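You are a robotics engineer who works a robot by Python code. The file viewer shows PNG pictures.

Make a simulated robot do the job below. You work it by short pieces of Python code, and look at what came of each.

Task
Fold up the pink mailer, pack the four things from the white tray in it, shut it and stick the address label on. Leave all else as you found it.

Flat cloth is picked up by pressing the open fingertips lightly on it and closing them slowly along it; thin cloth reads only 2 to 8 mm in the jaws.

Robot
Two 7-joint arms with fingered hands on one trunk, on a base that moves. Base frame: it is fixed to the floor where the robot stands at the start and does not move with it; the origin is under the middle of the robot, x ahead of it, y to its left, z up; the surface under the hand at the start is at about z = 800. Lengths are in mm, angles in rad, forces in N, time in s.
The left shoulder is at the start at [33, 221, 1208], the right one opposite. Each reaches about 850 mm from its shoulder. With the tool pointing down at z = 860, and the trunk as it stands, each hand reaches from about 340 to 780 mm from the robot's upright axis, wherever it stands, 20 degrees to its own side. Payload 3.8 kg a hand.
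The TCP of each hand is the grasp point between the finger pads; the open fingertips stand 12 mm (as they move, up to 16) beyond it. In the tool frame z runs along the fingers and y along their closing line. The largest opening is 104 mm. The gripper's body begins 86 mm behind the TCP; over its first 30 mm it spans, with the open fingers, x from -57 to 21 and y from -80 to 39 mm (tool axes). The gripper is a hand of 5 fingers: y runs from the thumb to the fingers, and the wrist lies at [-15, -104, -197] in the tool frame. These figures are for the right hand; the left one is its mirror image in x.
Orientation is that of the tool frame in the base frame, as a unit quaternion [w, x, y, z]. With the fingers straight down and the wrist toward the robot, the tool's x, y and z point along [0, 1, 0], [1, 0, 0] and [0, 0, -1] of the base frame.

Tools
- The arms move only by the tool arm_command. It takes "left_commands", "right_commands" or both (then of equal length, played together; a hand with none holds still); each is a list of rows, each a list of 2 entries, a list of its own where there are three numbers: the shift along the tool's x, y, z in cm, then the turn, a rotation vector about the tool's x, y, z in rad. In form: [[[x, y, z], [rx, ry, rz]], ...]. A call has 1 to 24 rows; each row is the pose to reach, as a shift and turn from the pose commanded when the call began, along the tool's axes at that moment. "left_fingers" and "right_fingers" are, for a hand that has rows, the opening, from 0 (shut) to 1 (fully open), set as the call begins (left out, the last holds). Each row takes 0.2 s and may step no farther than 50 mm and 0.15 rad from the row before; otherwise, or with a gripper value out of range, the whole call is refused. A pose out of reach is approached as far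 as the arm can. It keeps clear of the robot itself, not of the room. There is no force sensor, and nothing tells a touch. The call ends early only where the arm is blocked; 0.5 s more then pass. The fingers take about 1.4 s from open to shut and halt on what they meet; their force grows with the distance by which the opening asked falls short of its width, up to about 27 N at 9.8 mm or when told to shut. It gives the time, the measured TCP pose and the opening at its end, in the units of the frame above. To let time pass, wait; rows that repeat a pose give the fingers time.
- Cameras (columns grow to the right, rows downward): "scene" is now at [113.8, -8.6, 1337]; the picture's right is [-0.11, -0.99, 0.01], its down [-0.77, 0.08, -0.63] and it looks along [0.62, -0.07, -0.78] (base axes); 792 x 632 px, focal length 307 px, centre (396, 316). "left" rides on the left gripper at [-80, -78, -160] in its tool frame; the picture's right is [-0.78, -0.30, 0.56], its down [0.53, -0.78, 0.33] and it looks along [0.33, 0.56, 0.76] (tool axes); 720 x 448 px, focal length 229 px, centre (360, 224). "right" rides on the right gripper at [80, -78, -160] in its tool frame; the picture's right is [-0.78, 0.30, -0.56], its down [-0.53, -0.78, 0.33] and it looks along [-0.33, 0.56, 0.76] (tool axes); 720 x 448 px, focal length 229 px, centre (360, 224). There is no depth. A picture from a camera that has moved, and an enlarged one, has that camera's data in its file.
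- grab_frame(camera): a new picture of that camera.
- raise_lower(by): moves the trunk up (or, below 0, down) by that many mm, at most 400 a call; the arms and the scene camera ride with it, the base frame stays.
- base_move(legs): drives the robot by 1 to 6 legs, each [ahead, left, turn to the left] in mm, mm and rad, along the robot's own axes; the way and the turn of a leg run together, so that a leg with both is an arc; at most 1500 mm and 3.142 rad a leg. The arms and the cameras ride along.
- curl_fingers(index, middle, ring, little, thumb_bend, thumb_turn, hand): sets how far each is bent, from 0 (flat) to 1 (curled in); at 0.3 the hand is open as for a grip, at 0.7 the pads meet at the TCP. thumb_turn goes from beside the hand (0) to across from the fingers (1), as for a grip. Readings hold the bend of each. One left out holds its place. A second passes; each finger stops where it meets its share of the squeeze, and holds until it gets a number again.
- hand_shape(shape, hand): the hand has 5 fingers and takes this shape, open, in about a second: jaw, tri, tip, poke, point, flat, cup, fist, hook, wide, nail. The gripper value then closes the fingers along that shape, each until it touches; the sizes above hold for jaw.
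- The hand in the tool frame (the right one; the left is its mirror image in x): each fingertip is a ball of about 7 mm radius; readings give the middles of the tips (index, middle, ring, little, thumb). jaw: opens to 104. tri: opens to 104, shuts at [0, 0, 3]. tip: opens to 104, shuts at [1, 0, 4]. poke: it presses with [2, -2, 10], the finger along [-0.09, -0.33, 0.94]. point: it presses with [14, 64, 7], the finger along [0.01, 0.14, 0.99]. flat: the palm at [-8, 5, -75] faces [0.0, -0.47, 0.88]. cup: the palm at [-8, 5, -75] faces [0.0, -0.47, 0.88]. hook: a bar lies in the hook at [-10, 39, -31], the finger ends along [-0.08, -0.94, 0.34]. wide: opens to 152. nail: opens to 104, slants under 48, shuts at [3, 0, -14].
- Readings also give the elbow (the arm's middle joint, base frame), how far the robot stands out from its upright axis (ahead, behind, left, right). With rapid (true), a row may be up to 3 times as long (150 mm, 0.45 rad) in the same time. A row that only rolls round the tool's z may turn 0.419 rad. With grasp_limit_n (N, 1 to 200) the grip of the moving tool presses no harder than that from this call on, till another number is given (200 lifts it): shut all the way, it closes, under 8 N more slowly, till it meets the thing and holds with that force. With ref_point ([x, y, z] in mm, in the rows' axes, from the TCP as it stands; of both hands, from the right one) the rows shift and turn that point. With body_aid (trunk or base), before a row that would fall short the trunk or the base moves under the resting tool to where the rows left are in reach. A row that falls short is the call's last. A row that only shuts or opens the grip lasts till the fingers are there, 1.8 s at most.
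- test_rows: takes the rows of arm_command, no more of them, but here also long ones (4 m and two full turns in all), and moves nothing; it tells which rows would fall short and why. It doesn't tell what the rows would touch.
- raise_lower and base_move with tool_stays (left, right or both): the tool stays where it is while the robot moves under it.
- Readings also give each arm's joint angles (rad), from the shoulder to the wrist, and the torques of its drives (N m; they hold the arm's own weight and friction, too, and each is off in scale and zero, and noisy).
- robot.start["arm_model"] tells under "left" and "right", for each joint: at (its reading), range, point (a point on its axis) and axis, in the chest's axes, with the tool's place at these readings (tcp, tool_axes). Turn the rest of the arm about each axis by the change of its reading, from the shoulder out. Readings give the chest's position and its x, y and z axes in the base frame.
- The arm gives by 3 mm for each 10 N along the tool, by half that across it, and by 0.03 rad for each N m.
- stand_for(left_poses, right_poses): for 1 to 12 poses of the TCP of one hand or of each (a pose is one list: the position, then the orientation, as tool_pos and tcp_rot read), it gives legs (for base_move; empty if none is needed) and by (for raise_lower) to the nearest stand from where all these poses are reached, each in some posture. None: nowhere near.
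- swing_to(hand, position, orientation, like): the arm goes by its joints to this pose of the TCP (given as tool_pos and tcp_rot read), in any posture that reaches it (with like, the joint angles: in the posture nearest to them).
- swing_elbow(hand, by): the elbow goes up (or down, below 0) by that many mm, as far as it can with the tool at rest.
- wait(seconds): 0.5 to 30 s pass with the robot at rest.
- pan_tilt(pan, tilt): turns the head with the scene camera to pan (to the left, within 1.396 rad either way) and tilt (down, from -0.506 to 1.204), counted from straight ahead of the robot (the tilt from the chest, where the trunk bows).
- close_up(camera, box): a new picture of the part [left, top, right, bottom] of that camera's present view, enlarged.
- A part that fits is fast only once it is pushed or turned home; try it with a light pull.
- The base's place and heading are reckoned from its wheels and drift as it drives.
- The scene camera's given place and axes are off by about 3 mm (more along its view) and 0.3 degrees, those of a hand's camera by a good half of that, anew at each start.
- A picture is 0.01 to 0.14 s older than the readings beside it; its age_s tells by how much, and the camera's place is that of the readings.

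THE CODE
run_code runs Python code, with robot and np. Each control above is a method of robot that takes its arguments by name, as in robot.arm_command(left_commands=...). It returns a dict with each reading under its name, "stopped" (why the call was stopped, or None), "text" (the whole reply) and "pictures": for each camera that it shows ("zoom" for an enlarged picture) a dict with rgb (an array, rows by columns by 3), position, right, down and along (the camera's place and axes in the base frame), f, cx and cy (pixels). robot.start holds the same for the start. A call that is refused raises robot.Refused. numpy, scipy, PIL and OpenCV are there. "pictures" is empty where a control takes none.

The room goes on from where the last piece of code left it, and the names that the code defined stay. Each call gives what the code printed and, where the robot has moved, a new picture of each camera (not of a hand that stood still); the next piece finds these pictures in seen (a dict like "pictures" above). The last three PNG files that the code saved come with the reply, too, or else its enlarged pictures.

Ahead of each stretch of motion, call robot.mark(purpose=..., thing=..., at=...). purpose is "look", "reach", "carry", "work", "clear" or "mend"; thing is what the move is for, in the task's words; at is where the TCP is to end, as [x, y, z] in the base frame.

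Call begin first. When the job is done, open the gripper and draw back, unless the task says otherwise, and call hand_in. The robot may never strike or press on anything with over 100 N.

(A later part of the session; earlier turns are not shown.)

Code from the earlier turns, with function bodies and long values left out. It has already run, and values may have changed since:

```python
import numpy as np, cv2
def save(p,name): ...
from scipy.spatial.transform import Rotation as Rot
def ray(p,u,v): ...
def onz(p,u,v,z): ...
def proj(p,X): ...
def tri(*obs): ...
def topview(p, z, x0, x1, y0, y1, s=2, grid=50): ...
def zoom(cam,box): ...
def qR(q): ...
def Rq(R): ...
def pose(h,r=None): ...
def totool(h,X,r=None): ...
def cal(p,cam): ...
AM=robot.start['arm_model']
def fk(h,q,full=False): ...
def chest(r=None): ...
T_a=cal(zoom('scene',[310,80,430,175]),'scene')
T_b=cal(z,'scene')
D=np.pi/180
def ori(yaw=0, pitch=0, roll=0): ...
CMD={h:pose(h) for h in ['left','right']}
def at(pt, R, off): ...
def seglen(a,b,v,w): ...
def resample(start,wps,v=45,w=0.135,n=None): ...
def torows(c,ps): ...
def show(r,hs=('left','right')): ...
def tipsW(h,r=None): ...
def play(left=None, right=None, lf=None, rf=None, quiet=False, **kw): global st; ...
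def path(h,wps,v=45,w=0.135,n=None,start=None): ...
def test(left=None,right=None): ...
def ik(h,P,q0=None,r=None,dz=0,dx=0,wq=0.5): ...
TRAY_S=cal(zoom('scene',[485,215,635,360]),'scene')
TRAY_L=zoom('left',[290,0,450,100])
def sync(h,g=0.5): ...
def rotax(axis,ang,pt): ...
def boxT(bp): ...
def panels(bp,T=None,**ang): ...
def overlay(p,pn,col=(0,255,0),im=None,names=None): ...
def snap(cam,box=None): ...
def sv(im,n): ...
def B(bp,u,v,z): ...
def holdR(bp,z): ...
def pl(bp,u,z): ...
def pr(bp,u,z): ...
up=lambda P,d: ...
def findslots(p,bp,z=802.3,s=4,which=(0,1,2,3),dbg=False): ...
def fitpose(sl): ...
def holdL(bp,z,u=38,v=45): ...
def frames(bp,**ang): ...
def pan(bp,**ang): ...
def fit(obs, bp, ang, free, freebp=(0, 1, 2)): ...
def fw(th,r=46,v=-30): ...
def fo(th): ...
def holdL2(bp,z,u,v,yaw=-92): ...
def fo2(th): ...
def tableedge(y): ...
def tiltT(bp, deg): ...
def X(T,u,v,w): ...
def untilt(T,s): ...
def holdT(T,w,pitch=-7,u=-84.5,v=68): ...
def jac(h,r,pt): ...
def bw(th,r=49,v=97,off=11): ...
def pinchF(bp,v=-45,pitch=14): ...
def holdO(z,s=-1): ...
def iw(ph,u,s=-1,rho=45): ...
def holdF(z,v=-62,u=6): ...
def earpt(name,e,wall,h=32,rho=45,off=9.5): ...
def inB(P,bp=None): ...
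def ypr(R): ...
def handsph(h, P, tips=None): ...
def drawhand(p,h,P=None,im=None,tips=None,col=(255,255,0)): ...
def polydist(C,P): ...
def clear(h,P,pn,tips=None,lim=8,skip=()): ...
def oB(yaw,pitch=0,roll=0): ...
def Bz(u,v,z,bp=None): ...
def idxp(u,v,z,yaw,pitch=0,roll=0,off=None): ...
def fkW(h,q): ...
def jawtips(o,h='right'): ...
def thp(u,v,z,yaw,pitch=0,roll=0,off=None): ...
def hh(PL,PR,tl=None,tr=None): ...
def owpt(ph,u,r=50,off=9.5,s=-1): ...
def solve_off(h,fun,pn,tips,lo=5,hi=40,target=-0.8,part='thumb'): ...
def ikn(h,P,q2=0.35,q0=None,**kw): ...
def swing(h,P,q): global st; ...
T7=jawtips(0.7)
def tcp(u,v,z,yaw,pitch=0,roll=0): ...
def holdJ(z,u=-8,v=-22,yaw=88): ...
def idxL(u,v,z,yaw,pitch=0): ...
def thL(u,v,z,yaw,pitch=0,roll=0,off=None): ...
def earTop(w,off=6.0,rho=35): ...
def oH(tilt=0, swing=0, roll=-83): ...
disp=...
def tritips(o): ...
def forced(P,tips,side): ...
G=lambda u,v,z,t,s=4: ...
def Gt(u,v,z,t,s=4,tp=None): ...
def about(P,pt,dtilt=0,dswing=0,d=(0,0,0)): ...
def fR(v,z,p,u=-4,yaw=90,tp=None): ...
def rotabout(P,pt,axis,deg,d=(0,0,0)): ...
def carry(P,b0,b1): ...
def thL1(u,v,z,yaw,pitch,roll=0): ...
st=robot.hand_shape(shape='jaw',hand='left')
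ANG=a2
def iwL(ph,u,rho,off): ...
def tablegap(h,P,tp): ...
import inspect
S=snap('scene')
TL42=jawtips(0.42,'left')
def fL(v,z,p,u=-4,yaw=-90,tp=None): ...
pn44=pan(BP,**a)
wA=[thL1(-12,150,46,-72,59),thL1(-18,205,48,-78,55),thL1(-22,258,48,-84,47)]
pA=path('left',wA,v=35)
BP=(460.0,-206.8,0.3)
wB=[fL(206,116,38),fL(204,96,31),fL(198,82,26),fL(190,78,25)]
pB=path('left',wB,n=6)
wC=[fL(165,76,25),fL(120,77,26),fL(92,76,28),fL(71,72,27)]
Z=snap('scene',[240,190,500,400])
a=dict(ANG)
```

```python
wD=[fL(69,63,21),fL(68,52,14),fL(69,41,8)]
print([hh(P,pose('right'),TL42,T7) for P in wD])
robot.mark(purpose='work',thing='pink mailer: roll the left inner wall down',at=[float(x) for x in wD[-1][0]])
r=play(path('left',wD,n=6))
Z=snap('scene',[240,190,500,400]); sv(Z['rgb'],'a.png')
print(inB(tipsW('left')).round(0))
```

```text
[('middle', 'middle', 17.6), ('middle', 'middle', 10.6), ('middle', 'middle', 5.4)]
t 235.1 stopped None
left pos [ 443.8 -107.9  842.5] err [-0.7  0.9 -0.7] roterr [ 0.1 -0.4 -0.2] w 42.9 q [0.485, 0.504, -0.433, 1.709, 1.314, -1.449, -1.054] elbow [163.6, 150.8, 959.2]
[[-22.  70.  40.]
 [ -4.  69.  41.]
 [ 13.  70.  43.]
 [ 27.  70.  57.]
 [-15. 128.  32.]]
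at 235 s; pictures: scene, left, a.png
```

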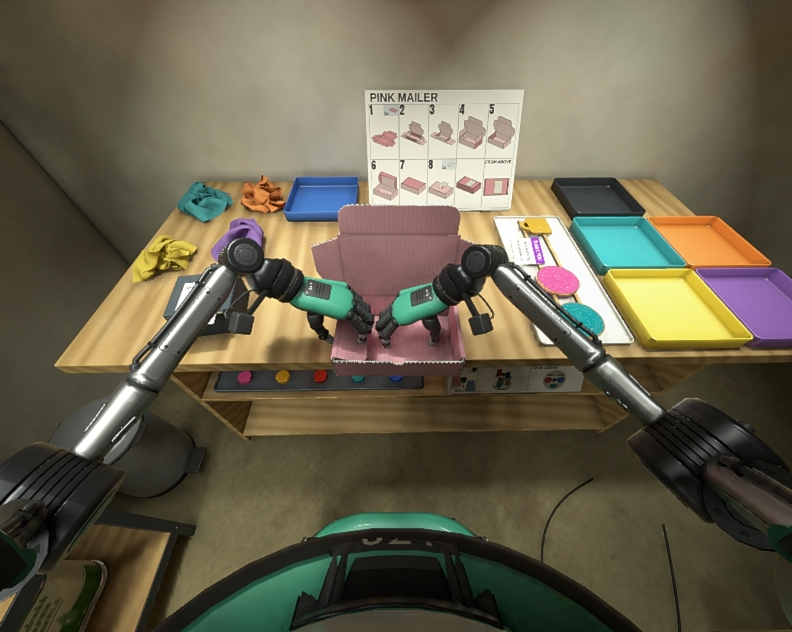

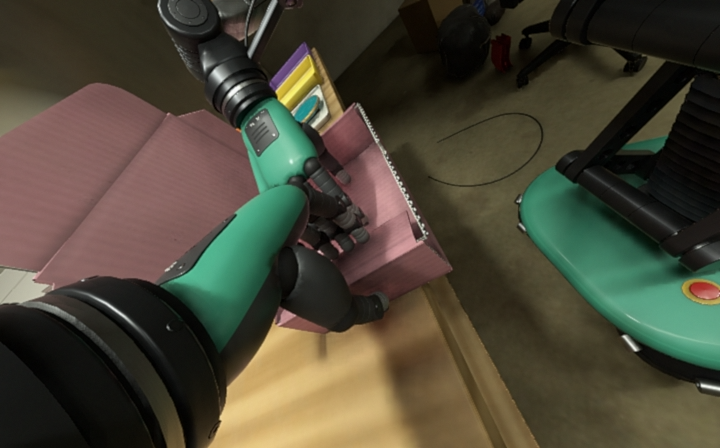

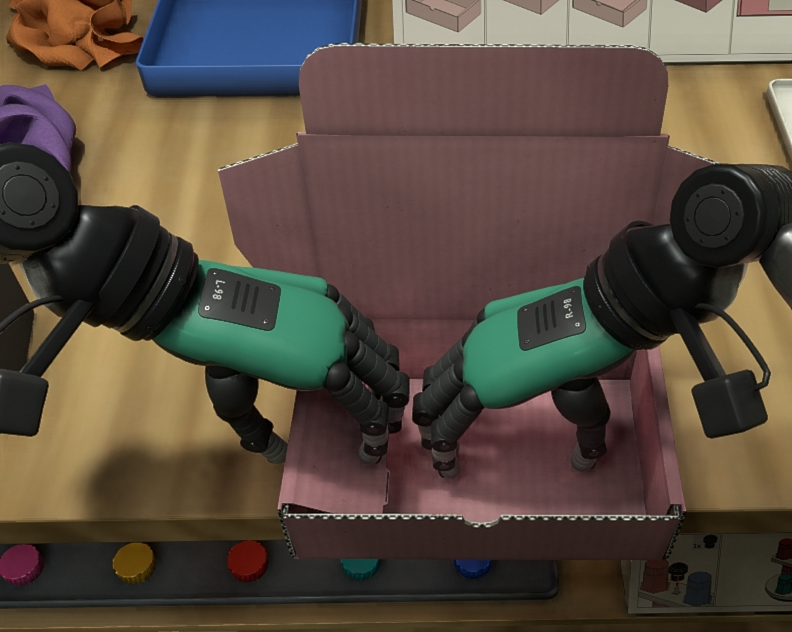

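```python
wE=[tcp(-16,104,32,-90,4),tcp(-16,110,27,-90,1),tcp(-16,113.5,25,-90,0),tcp(-16,113.5,25,-90,0)]
robot.mark(purpose='work',thing='pink mailer: press the left inner wall home',at=[float(x) for x in wE[-1][0]])
r=play(wE,lf=0.0,grasp_limit_n=200)
print(r['text'][:300])
Z=snap('scene',[280,280,420,390]); sv(Z['rgb'],'a.png')
Z2=snap('right',[300,60,480,200]); sv(Z2['rgb'],'b.png')
print(inB(tipsW('left')).round(0))
```

```text
t 236.4 stopped None
left pos [443.4 -94.1 828.1] err [-0.  -0.7  0.8] roterr [ 0.2 -0.6 -0.3] w 29.3 q [0.517, 0.525, -0.499, 1.714, 1.21, -1.477, -1.007] elbow [166.6, 154.5, 966.4]
time_s: 236.4
left_tool_pos: [443.4, -94.1, 828.1]
left_tcp_rot: [-0.002, 1.0, 0.0, 0.005]
left_gripper_width: 29.3
left_shape: jaw
left_bend: [0.53, 0.52, 0.56, 0.62, 0.66, 1.0]
left_fingertips: [[-6.0, 28.5, 4.5], [10.7, 30.8, 3.7], [28.5, 26.0, 1.5], [42.9, 19.7, -12.7], [-0.1, -14.5, 2.9]]
left_
[[-22.  84.  21.]
 [ -5.  82.  22.]
 [ 12.  87.  24.]
 [ 27.  93.  39.]
 [-16. 127.  23.]]
at 237 s; pictures: scene, left, a.png, b.png
```

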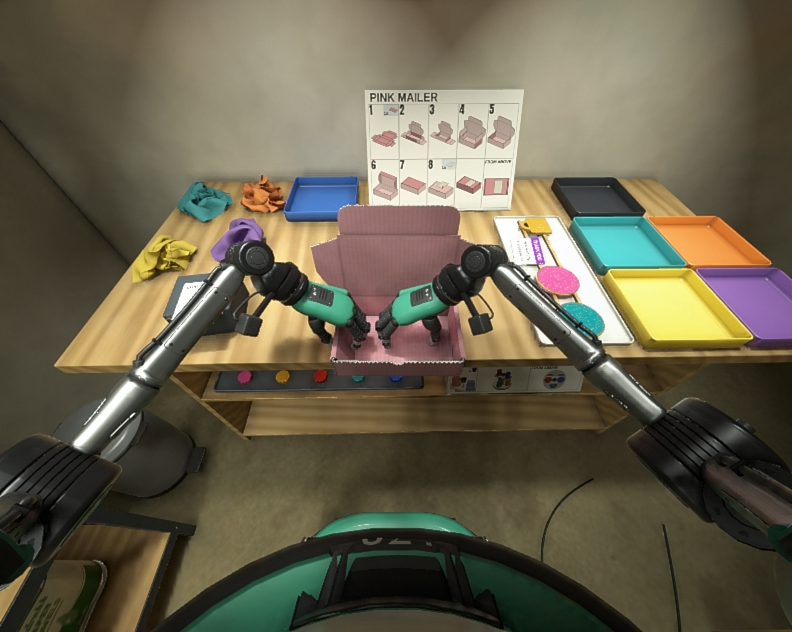

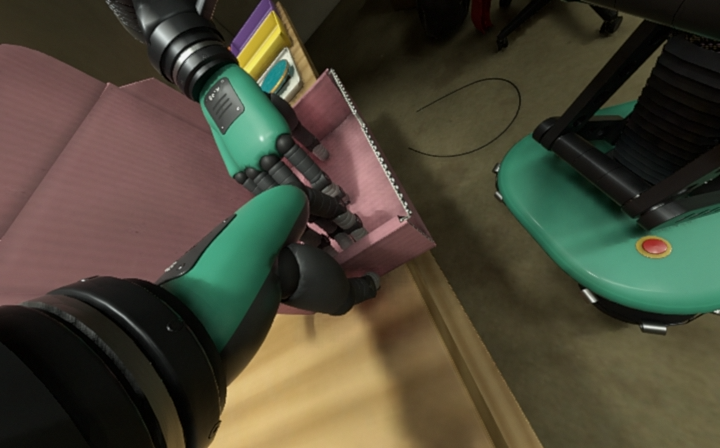

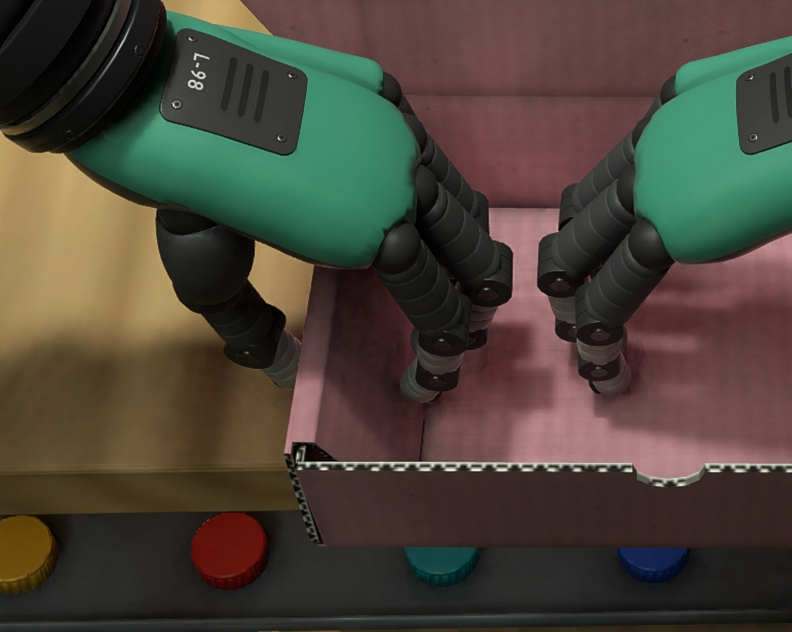

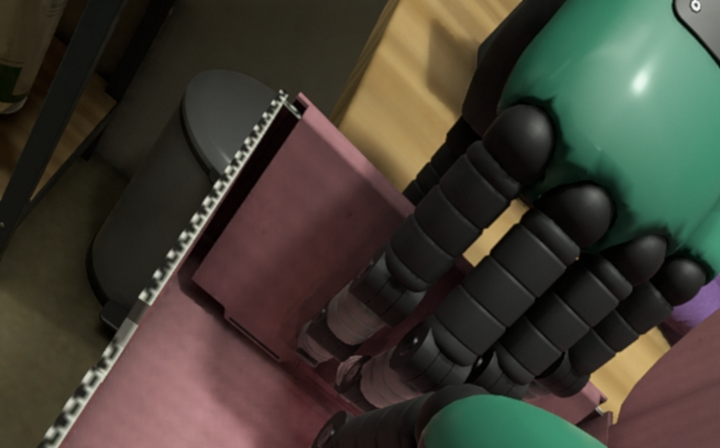

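```python
r=robot.wait(seconds=0.5); st=r; show(r,['left']); print(r['left_bend'])
print(inB(tipsW('left')).round(0))
Z=snap('scene',[280,280,420,390]); sv(Z['rgb'],'a.png')
Z2=snap('right',[300,60,480,200]); sv(Z2['rgb'],'b.png')
```

```text
t 237.1 stopped None
left pos [442.3 -90.4 826. ] err [-1.1  3.  -1.3] roterr [ 0.2 -0.5  0. ] w 24.8 q [0.515, 0.527, -0.497, 1.71, 1.21, -1.477, -1.011] elbow [166.4, 155.5, 966.1]
[0.57, 0.57, 0.58, 0.57, 0.66, 1.0]
[[-23.  93.  21.]
 [ -6.  91.  21.]
 [ 10.  92.  23.]
 [ 26.  90.  36.]
 [-17. 122.  23.]]
at 238 s; pictures: scene, left, a.png, b.png
```

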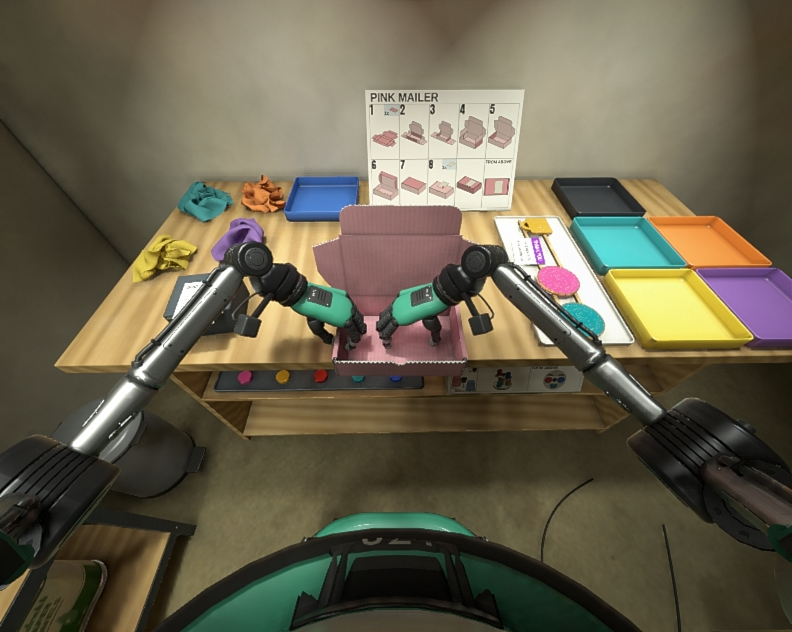

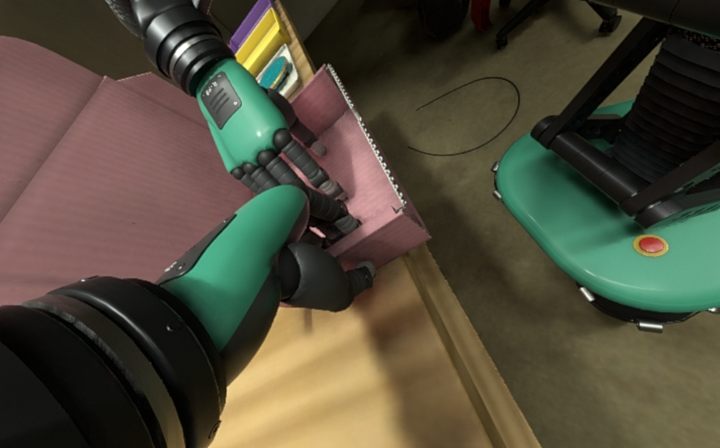

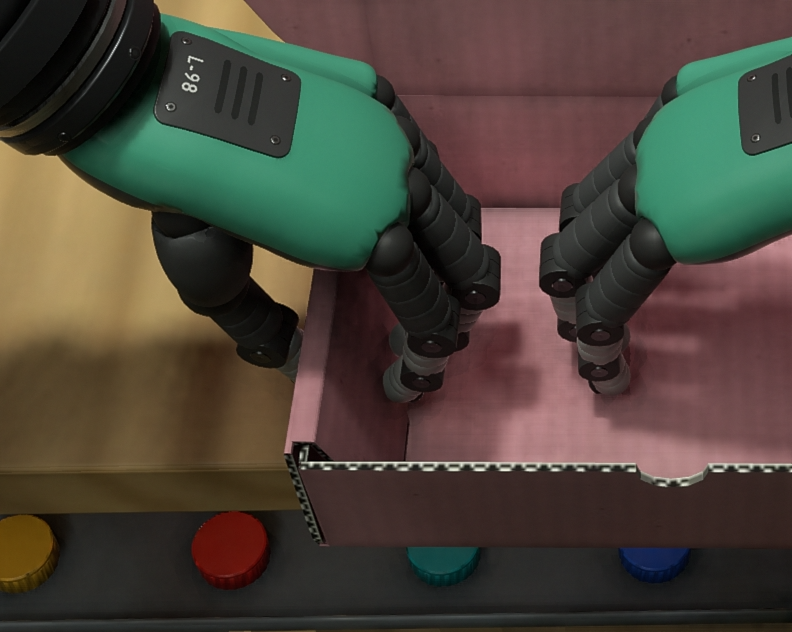

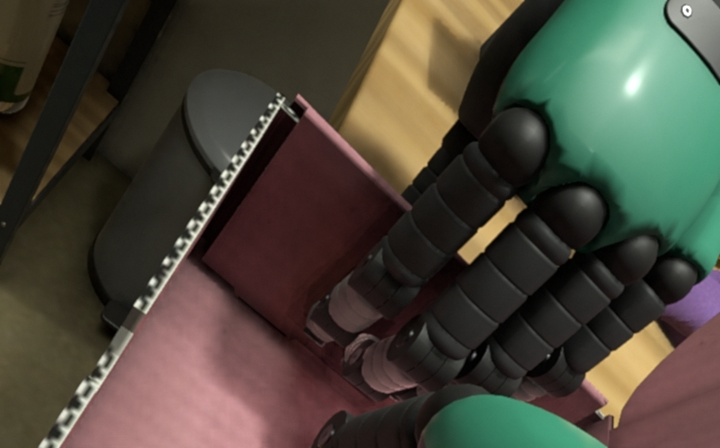

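```python
P0=CMD['left']; th=P0[0]+P0[1]@np.array(st['left_fingertips'][4])
axx=Bz(1,0,0)-Bz(0,0,0)
P1=rotabout(P0,th,axx,-10,(0,0,1.5))
print(ypr(P1[1]),inB(P1[0]),inB(P1[0]+P1[1]@np.array(st['left_fingertips'][1])))
r=play(path('left',[P1],n=4)+[P1])
print(r['left_bend'],inB(tipsW('left')).round(0))
Z=snap('scene',[280,280,420,390]); sv(Z['rgb'],'a.png')
Z2=snap('right',[300,60,480,200]); sv(Z2['rgb'],'b.png')
```

```text
[-89.7  10.   -0. ] [[-16.         113.72703357  27.49500563]] [[-4.9        88.49312257 29.5074011 ]]
t 239.2 stopped None
left pos [441.5 -90.3 825.4] err [-1.9  2.9 -4.4] roterr [ 0.7 -0.3 -0.2] w 14.8 q [0.443, 0.529, -0.405, 1.67, 1.356, -1.429, -1.136] elbow [147.6, 160.4, 960.8]
[0.63, 0.62, 0.61, 0.61, 0.74, 1.0] [[-22.  98.  23.]
 [ -7.  98.  24.]
 [ 10.  97.  26.]
 [ 25.  98.  38.]
 [-18. 116.  22.]]
at 239 s; pictures: scene, left, a.png, b.png
```

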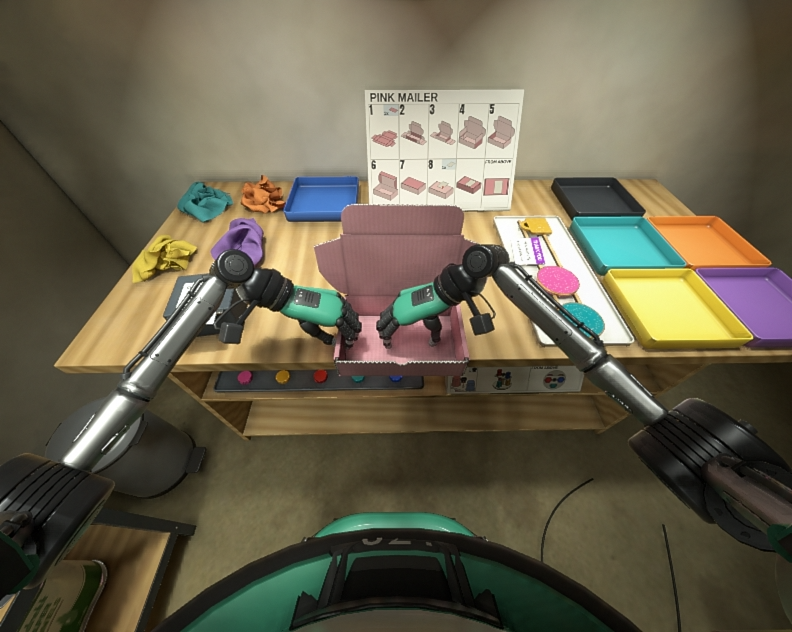

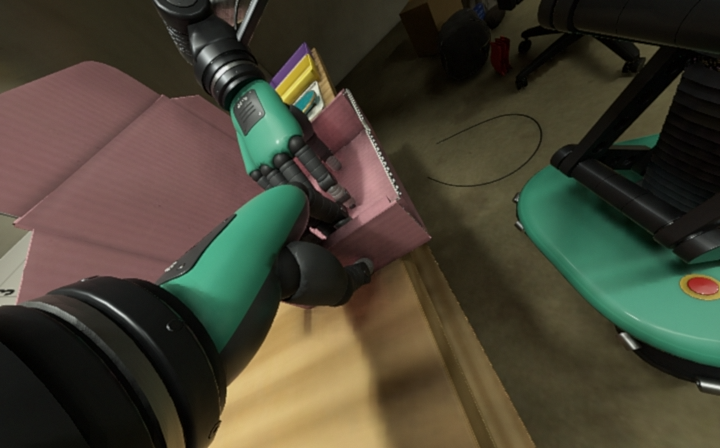

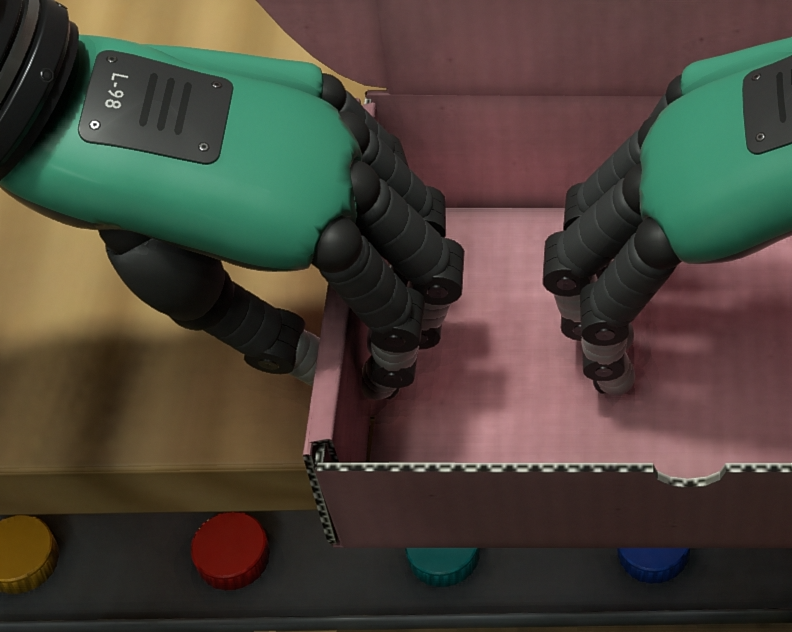

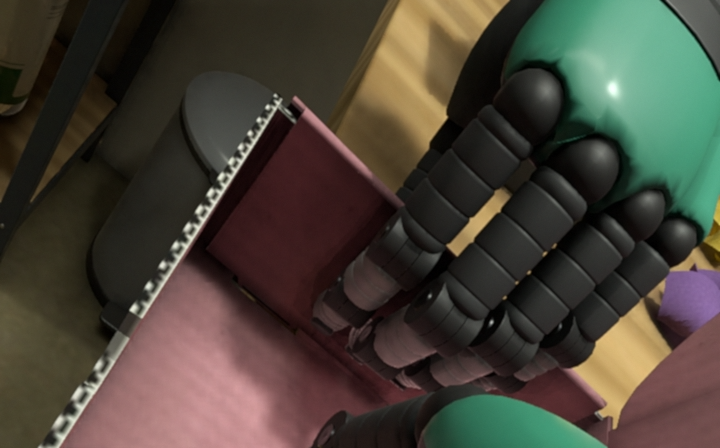

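```python
P0=CMD['left']; th=P0[0]+P0[1]@np.array(st['left_fingertips'][4])
P2=rotabout(P0,th,axx,14,(0,2,-4.5))
print(ypr(P2[1]),inB(P2[0]))
r=play(path('left',[P2],n=4))
print(r['left_bend'],inB(tipsW('left')).round(0))
Z=snap('scene',[280,280,420,390]); sv(Z['rgb'],'a.png')
Z2=snap('right',[320,80,420,170]); sv(Z2['rgb'],'b.png')
```

```text
[-89.7  -4.    0. ] [[-15.98952807 115.46563919  23.13073989]]
t 240.5 stopped None
left pos [441.9 -91.4 826.5] err [-1.5  0.   1.1] roterr [ 0.1 -0.2 -0.2] w 12.6 q [0.546, 0.527, -0.539, 1.716, 1.164, -1.504, -0.967] elbow [170.6, 153.2, 967.1]
[0.63, 0.63, 0.63, 0.64, 0.72, 1.0] [[-24.  99.  20.]
 [ -6.  98.  21.]
 [  9.  98.  24.]
 [ 25.  96.  35.]
 [-18. 116.  23.]]
at 241 s; pictures: scene, left, a.png, b.png
```

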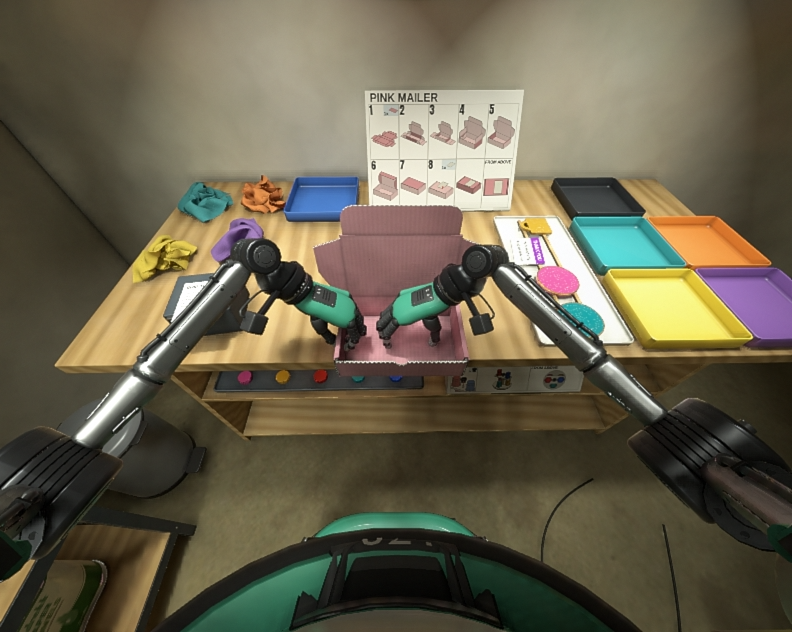

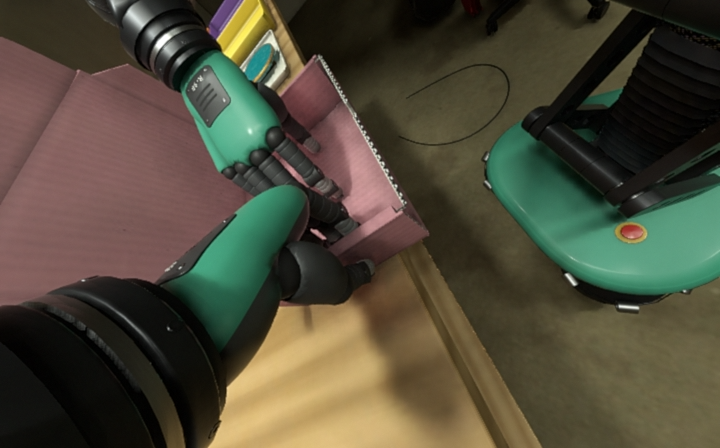

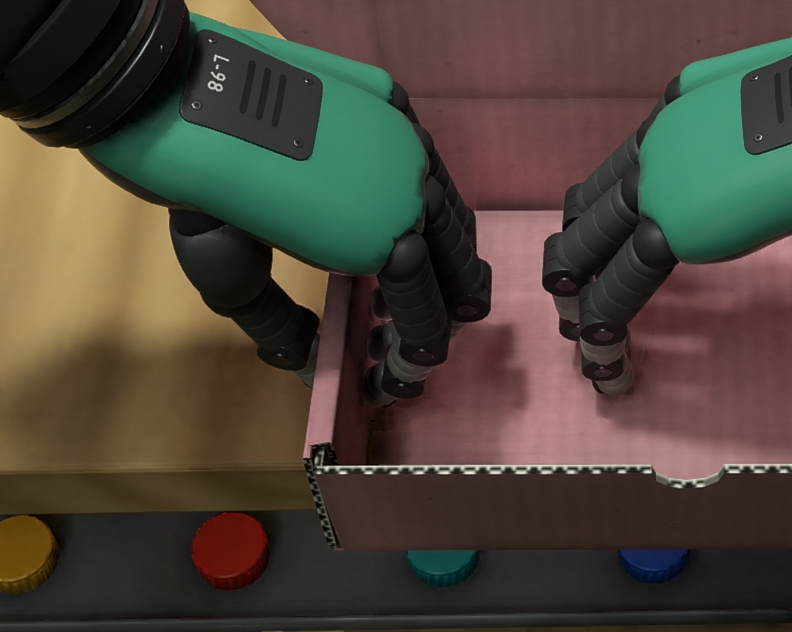

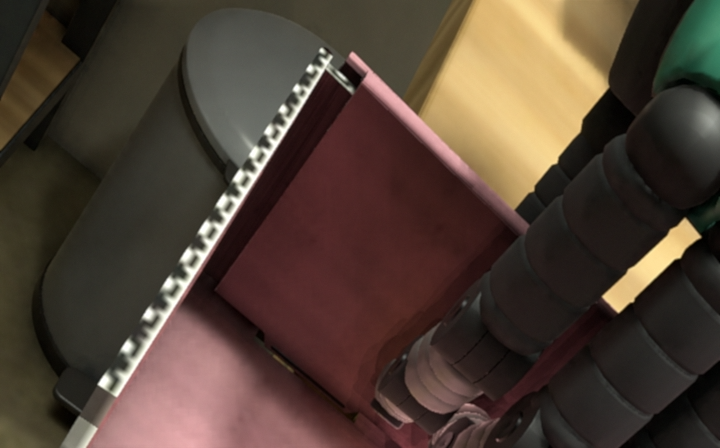

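```python
T1=snap('scene',[490,205,640,350]); sv(T1['rgb'],'a.png')
print({k:(v.round(1) if hasattr(v,'round') and k!='rgb' else None) for k,v in T1.items() if k!='rgb'})
for n in ['TRAY_S','TRAY_L','T_a','T_b']:
    p=globals()[n]; print(n,p['position'],p['along'],p['f'],p['rgb'].shape)
sv(TRAY_S['rgb'],'b.png'); sv(TRAY_L['rgb'],'c.png')
pn=pan((0,0,0))
print(pn['dL'].round(1),pn['tuck'].round(1),pn['lid'].round(1))
```

```text
{'position': array([ 119. , -201.1, 1320.3]), 'right': array([ 0., -1., -0.]), 'down': array([-0.8, -0. , -0.6]), 'along': array([ 0.6,  0. , -0.8]), 'f': None, 'cx': None, 'cy': None, 'age_s': None}
TRAY_S [ 115.6 -201.  1336.9] [ 0.6356  0.0011 -0.772 ] 1337.8 (632, 792, 3)
TRAY_L [ 474.3 -151.8 1006.6] [ 0.6113 -0.2075 -0.7637] 1024.9 (448, 720, 3)
T_a [  71.8  -49.5 1319.5] [ 0.2102 -0.356  -0.9105] 2025.7 (632, 792, 3)
T_b [ 114.9 -200.1 1337.7] [ 6.364e-01  4.000e-04 -7.714e-01] 1337.8 (632, 792, 3)
[[131.  104.5 802.3]
 [136.  118.  802.3]
 [155.  136.  802.3]
 [191.  154.5 802.3]
 [245.  154.5 802.3]
 [261.  104.5 802.3]] [[ 268.  -100.   802.3]
 [ 305.  -100.   802.3]
 [ 317.   -95.   802.3]
 [ 322.   -83.   802.3]
 [ 322.    83.   802.3]
 [ 317.    95.   802.3]
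 [ 305.   100.   802.3]
 [ 268.   100.   802.3]] [[ 131.  -104.5  802.3]
 [ 268.  -104.5  802.3]
 [ 268.   104.5  802.3]
 [ 131.   104.5  802.3]]
at 241 s; pictures: a.png, b.png, c.png
```

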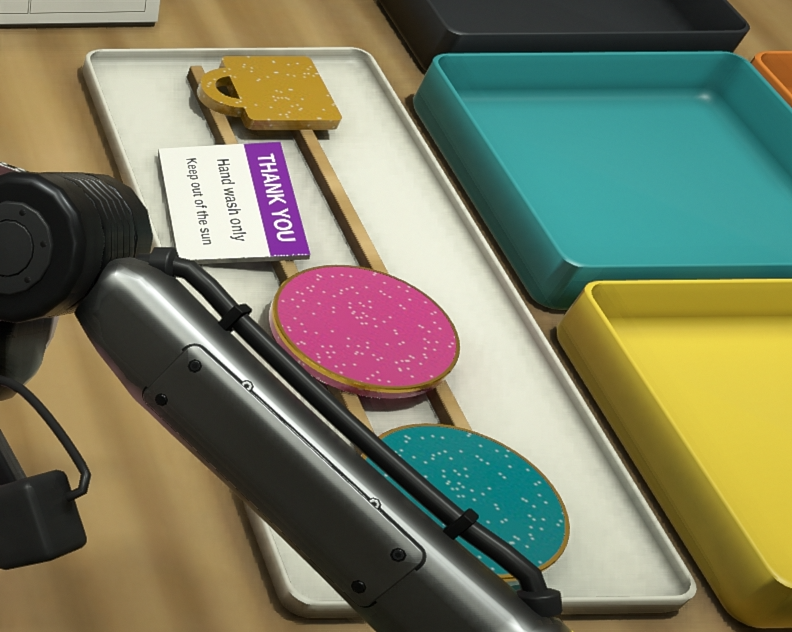

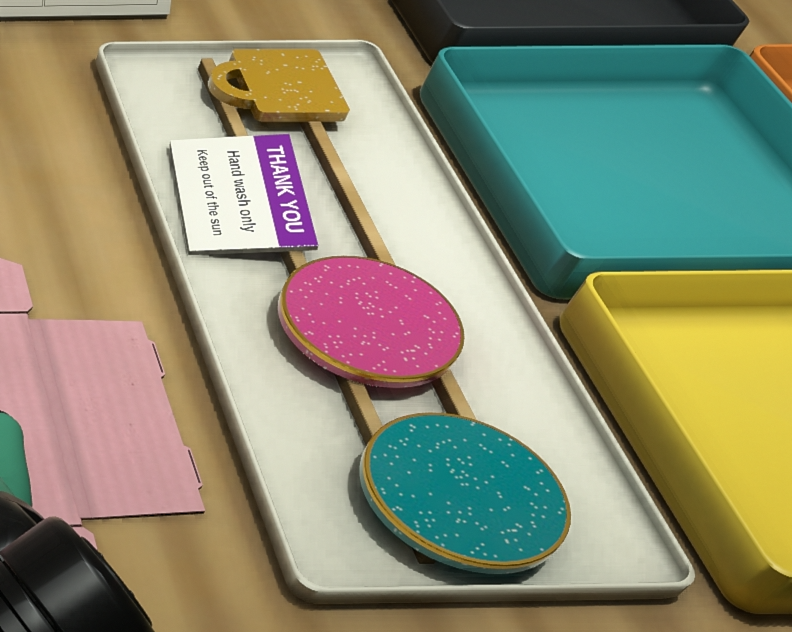

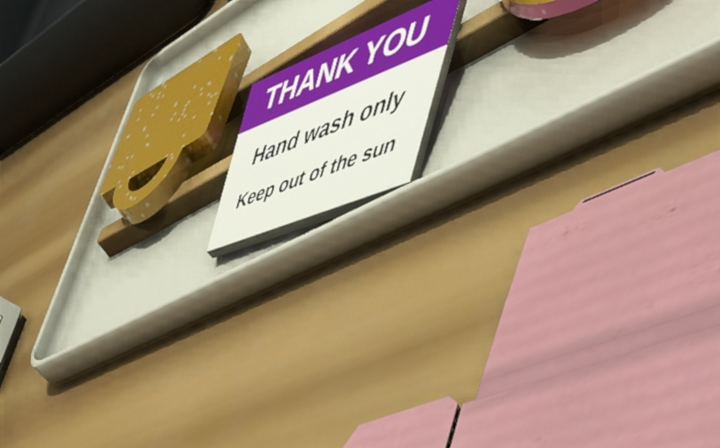

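```python
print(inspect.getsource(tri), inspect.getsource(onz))
for n,a,b in [('card FL',(170,140),(208,251)),('card NL',(188,251),(411,180)),('card FR',(289,134),(252,85)),('pf',(254,136),(238,133)),('pn',(281,247),(448,43)),('mug NR',(350,113),(240,33)),('mug FR',(318,49),(137,104)),('mug NL',(255,114),(200,137)),('rail far',(200,60),(99,241))]:
    print(n,tri((TRAY_S,*a),(TRAY_L,*b)))
sv(topview(TRAY_S,820,430,920,-720,-460,s=2),'a.png')
sv(topview(T_b,820,430,920,-720,-460,s=2),'b.png')
sv(T_a['rgb'],'c.png')
```

```text
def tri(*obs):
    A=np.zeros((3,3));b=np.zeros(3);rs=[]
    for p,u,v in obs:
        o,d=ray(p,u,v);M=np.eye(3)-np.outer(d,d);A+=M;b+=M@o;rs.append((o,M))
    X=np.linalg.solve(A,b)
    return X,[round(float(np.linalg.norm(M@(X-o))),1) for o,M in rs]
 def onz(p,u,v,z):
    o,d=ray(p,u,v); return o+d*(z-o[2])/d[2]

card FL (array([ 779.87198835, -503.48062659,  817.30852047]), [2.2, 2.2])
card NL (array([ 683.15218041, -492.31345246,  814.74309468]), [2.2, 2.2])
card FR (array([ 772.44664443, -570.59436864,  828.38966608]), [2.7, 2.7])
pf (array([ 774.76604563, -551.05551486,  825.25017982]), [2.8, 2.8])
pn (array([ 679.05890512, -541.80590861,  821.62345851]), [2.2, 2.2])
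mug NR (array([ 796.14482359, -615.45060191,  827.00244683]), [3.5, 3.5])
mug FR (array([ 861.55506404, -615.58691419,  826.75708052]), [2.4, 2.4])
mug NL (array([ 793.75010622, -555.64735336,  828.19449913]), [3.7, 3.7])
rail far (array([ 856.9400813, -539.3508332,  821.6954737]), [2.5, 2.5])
at 241 s; pictures: a.png, b.png, c.png
```

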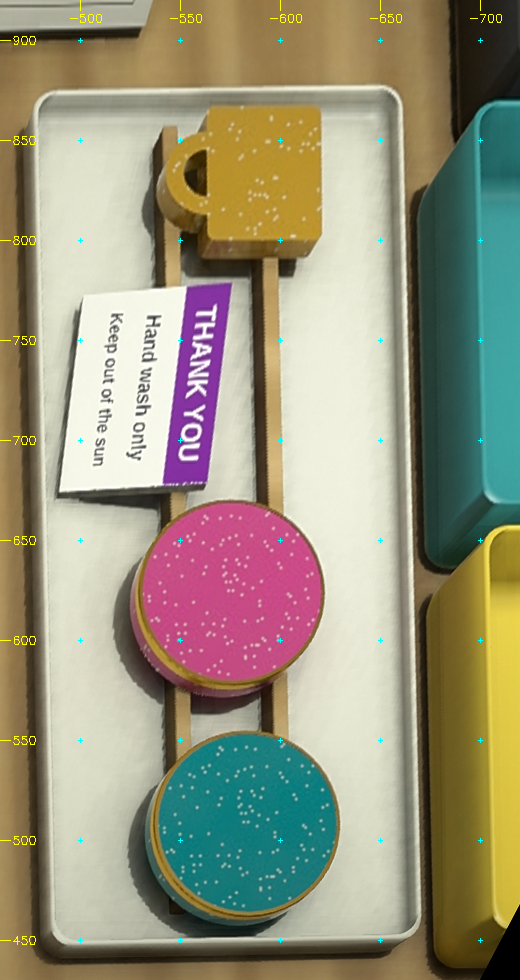

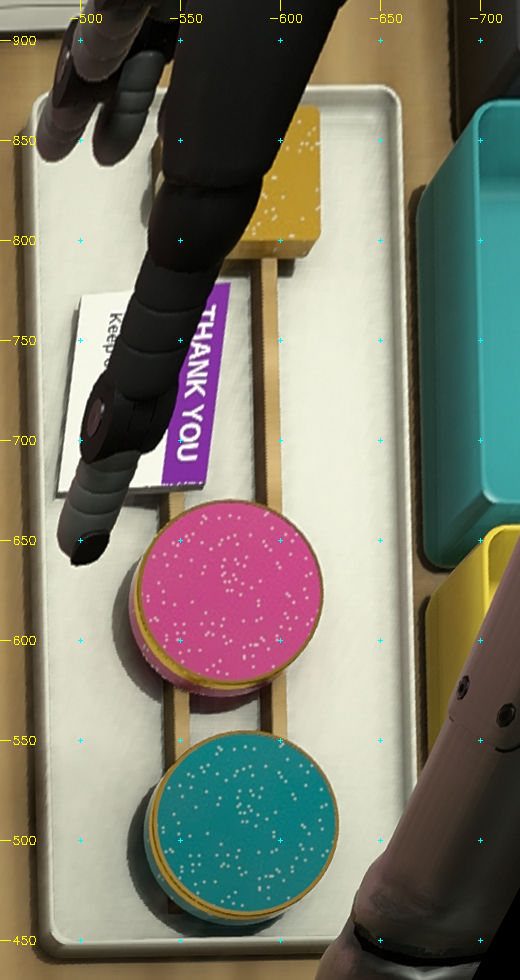

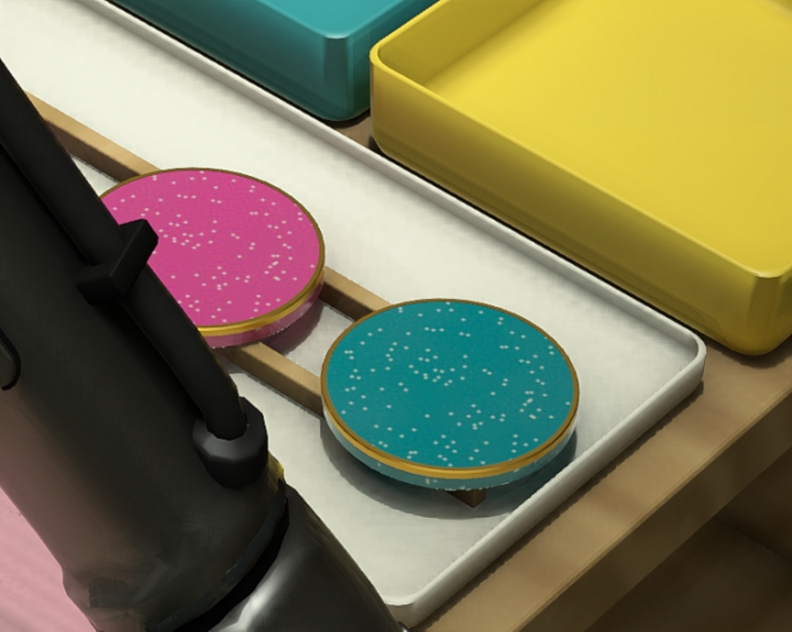

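```python
def Rx_(a): return Rot.from_euler('x',a*D).as_matrix()
def Ry_(a): return Rot.from_euler('y',a*D).as_matrix()
def Rz_(a): return Rot.from_euler('z',a*D).as_matrix()
def flapP(h,bp,lid,phi,lag,beta=52,s=103,d=32,Bw=85,back=0,tw=0):
    sg=1 if h=='left' else -1; n='dL' if sg>0 else 'dR'
    T=frames(bp,B=Bw,lid=lid,**{n:phi})[n]
    z=-np.array([np.sin(beta*D),sg*np.cos(beta*D),0]); y=np.array([0,0,-1.]); R=T[:3,:3]@np.stack([np.cross(y,z),y,z],1)@Ry_(sg*tw)@Rx_(lag)
    return at(X(T,131+s,sg*(104.5+d),0),R,[0,0,3.5+back])
def tuckP(bp,lid,tau,pitch,v=0,rho=36,Bw=85,back=0,yaw=0):
    T=frames(bp,B=Bw,lid=lid,tuck=tau)['tuck']
    return at(X(T,268+rho,v,0),ori(bp[2]+yaw,pitch),[0,0,3.5+back])
def wrist(h,P): return P[0]+P[1]@np.array([-15 if h=='right' else 15,-104,-197.])
print(AM['right']['range'])
for dx in (0,60):
    bp=(460.+dx,-206.,0.); print('--- box at',bp)
    q=None
    for tau,p in ((0,0),(25,48),(60,70),(90,80),(115,88)):
        P=tuckP(bp,-2,tau,p,v=-20)
        q,e,pts=(ikn('right',P) if q is None else ik('right',P,q0=q))
        print('tuck',tau,p,P[0].round(0),wrist('right',P).round(0),q.round(2),round(e,1),'elbow',pts[3].round(0))
    q=None
    for lid,phi,lag in ((-2,0,0),(-2,25,-15),(-2,60,5),(-2,97,27),(25,97,27),(55,97,27)):
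        P=flapP('right',bp,lid,phi,lag); PL=flapP('left',bp,lid,phi,lag)
        q,e,pts=(ikn('right',P) if q is None else ik('right',P,q0=q))
        print('flap',lid,phi,lag,P[0].round(0),wrist('right',P).round(0),q.round(2),round(e,1),'elbow',pts[3].round(0),hh(PL,P,jawtips(0,'left'),jawtips(0)))
for px in [(541,560),(592,480),(664,525),(680,630)]: print(onz(S,*px,0).round(0))
```

```text
[[-1.15192, 2.96706], [-0.40143, 2.56563], [-2.56563, 2.56563], [0.03491, 2.51327], [-2.86234, 2.86234], [-2.00713, 2.00713], [-3.00197, 3.00197]]
--- box at (460.0, -206.0, 0.0)
tuck 0 0 [ 557. -226. 1037.] [ 453. -241. 1234.] [ 1.25  0.35 -0.96  1.69  0.61 -1.71  0.95] 0.0 elbow [ 302. -498. 1094.]
tuck 25 48 [ 539. -226. 1035.] [ 323. -241. 1089.] [ 1.05  0.59 -1.32  2.13 -0.38 -1.45  1.39] 0.0 elbow [ 251. -560. 1049.]
tuck 60 70 [ 521. -226. 1021.] [ 300. -241.  991.] [ 0.99  0.6  -1.54  2.03 -0.97 -1.47  1.67] 0.0 elbow [ 237. -562. 1031.]
tuck 90 80 [ 514. -226. 1003.] [ 302. -241.  935.] [ 0.96  0.56 -1.64  1.89 -1.21 -1.54  1.82] 0.0 elbow [ 234. -552. 1020.]
tuck 115 88 [ 515. -226.  987.] [ 315. -241.  890.] [ 0.94  0.51 -1.69  1.73 -1.37 -1.6   1.94] 0.0 elbow [ 236. -537. 1011.]
flap -2 0 0 [ 549. -345.  967.] [ 464. -478. 1125.] [ 0.55  0.35 -0.09  1.78  0.83 -1.48  0.57] 0.0 elbow [ 183. -519.  957.] ('indexT', 'indexT', 248.9)
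flap -2 25 -15 [ 534. -341.  969.] [ 365. -379. 1110.] [ 0.28  0.22 -0.23  2.18  0.01 -1.39  1.09] 0.0 elbow [ 118. -477.  916.] ('cam', 'cam', 151.9)
flap -2 60 5 [ 520. -328.  971.] [ 377. -322. 1142.] [ 0.4   0.01 -0.31  2.11 -0.31 -1.78  1.4 ] 0.0 elbow [ 150. -414.  922.] ('cam', 'cam', 115.6)
flap -2 97 27 [ 515. -308.  971.] [ 389. -287. 1154.] [ 0.43 -0.2  -0.31  2.02 -0.52 -1.93  1.78] 0.0 elbow [ 156. -355.  932.] ('wrist', 'wrist', 89.2)
flap 25 97 27 [ 468. -308.  950.] [ 273. -287. 1055.] [-0.04  0.08 -0.51  2.32 -0.68 -1.38  2.18] 0.0 elbow [  21. -431.  899.] ('wrist', 'wrist', 89.2)
flap 55 97 27 [ 434. -308.  904.] [ 212. -287.  898.] [-0.46 -0.01 -0.41  2.12 -1.57 -0.6   3.  ] 14.7 elbow [ -93. -405.  929.] ('wrist', 'wrist', 89.2)
--- box at (520.0, -206.0, 0.0)
tuck 0 0 [ 617. -226. 1037.] [ 513. -241. 1234.] [ 1.49  0.35 -1.21  1.41  0.82 -1.47  0.96] 0.0 elbow [ 318. -494. 1154.]
tuck 25 48 [ 599. -226. 1035.] [ 383. -241. 1089.] [ 1.27  0.57 -1.46  1.92 -0.25 -1.34  1.54] 0.0 elbow [ 279. -554. 1095.]
tuck 60 70 [ 581. -226. 1021.] [ 360. -241.  991.] [ 1.19  0.55 -1.66  1.85 -0.82 -1.44  1.82] 0.0 elbow [ 270. -548. 1069.]
tuck 90 80 [ 574. -226. 1003.] [ 362. -241.  935.] [ 1.15  0.5  -1.75  1.71 -1.05 -1.53  1.96] 0.0 elbow [ 269. -534. 1053.]
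tuck 115 88 [ 575. -226.  987.] [ 375. -241.  890.] [ 1.11  0.42 -1.8   1.53 -1.2  -1.61  2.08] 0.0 elbow [ 269. -514. 1040.]
flap -2 0 0 [ 609. -345.  967.] [ 524. -478. 1125.] [ 0.74  0.35 -0.18  1.5   0.86 -1.39  0.51] 0.0 elbow [ 226. -516.  989.] ('indexT', 'indexT', 248.9)
flap -2 25 -15 [ 594. -341.  969.] [ 425. -379. 1110.] [ 0.46  0.22 -0.26  1.94  0.05 -1.33  1.1 ] 0.0 elbow [ 164. -478.  934.] ('cam', 'cam', 151.9)
flap -2 60 5 [ 580. -328.  971.] [ 437. -322. 1142.] [ 0.56  0.03 -0.3   1.87 -0.24 -1.7   1.44] 0.0 elbow [ 193. -420.  944.] ('cam', 'cam', 115.6)
flap -2 97 27 [ 575. -308.  971.] [ 449. -287. 1154.] [ 0.6  -0.17 -0.27  1.78 -0.42 -1.86  1.83] 0.0 elbow [ 199. -365.  955.] ('wrist', 'wrist', 89.2)
flap 25 97 27 [ 528. -308.  950.] [ 333. -287. 1055.] [ 0.14  0.05 -0.45  2.13 -0.59 -1.36  2.16] 0.0 elbow [  75. -422.  901.] ('wrist', 'wrist', 89.2)
flap 55 97 27 [ 494. -308.  904.] [ 272. -287.  898.] [-0.28 -0.12 -0.33  1.95 -1.57 -0.52  3.  ] 3.8 elbow [ -45. -378.  913.] ('wrist', 'wrist', 89.2)
[ 123. -692.    0.]
[ 363. -960.    0.]
[  221. -1158.    -0.]
[  -42. -1063.    -0.]
at 241 s; pictures: none, as the robot has not moved
```

```python
def pl(P): return [float(x) for x in P[0]]+[float(x) for x in Rq(P[1])]
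Pm=(np.array([830,-580,821.]),ori(0,0)); Pc=(np.array([725,-560,822.]),ori(-6,0)); Pp=(np.array([622,-575,820.]),ori(90,0)); Pt=(np.array([508,-583,820.]),ori(90,0)); Pb=(np.array([545,-206,815.]),ori(90,0))
for ps in ([Pm],[Pm,Pc,Pp,Pt,Pb]):
    try:
        r=robot.stand_for(right_poses=[pl(P) for P in ps]); print(r['text'])
    except Exception as e: print(e)
for dx,dy,dz in ((0,0,0),(100,0,0),(140,0,0),(140,-80,0),(140,0,-60),(100,0,-100)):
    print(dx,dy,dz,[ (round(ikn('right',P,dx=dx,dy=dy,dz=dz)[1],1), round(float(ikn('right',P,dx=dx,dy=dy,dz=dz)[0][3]),2)) for P in (Pm,Pc,Pp,Pt,Pb)])
```

```text
legs: [[150.0, 0.0, 0.0]]
by: -200.0
legs: [[150.0, 0.0, 0.0]]
by: -200.0
0 0 0 [(96.5, 0.19), (2.1, 0.19), (43.6, 0.19), (0.0, 0.92), (0.0, 1.06)]
100 0 0 [(14.0, 0.19), (0.0, 1.28), (0.0, 0.84), (0.0, 1.46), (0.0, 1.61)]
140 0 0 [(0.0, 0.71), (0.0, 1.49), (0.0, 1.12), (0.0, 1.62), (0.0, 1.78)]
140 -80 0 [(0.0, 0.9), (0.0, 1.57), (0.0, 1.33), (0.0, 1.81), (0.0, 1.65)]
140 0 -60 [(0.0, 0.87), (0.0, 1.58), (0.0, 1.23), (0.0, 1.71), (0.0, 1.87)]
100 0 -100 [(0.0, 0.41), (0.0, 1.42), (0.0, 1.03), (0.0, 1.6), (0.0, 1.74)]
at 241 s; pictures: scene
```

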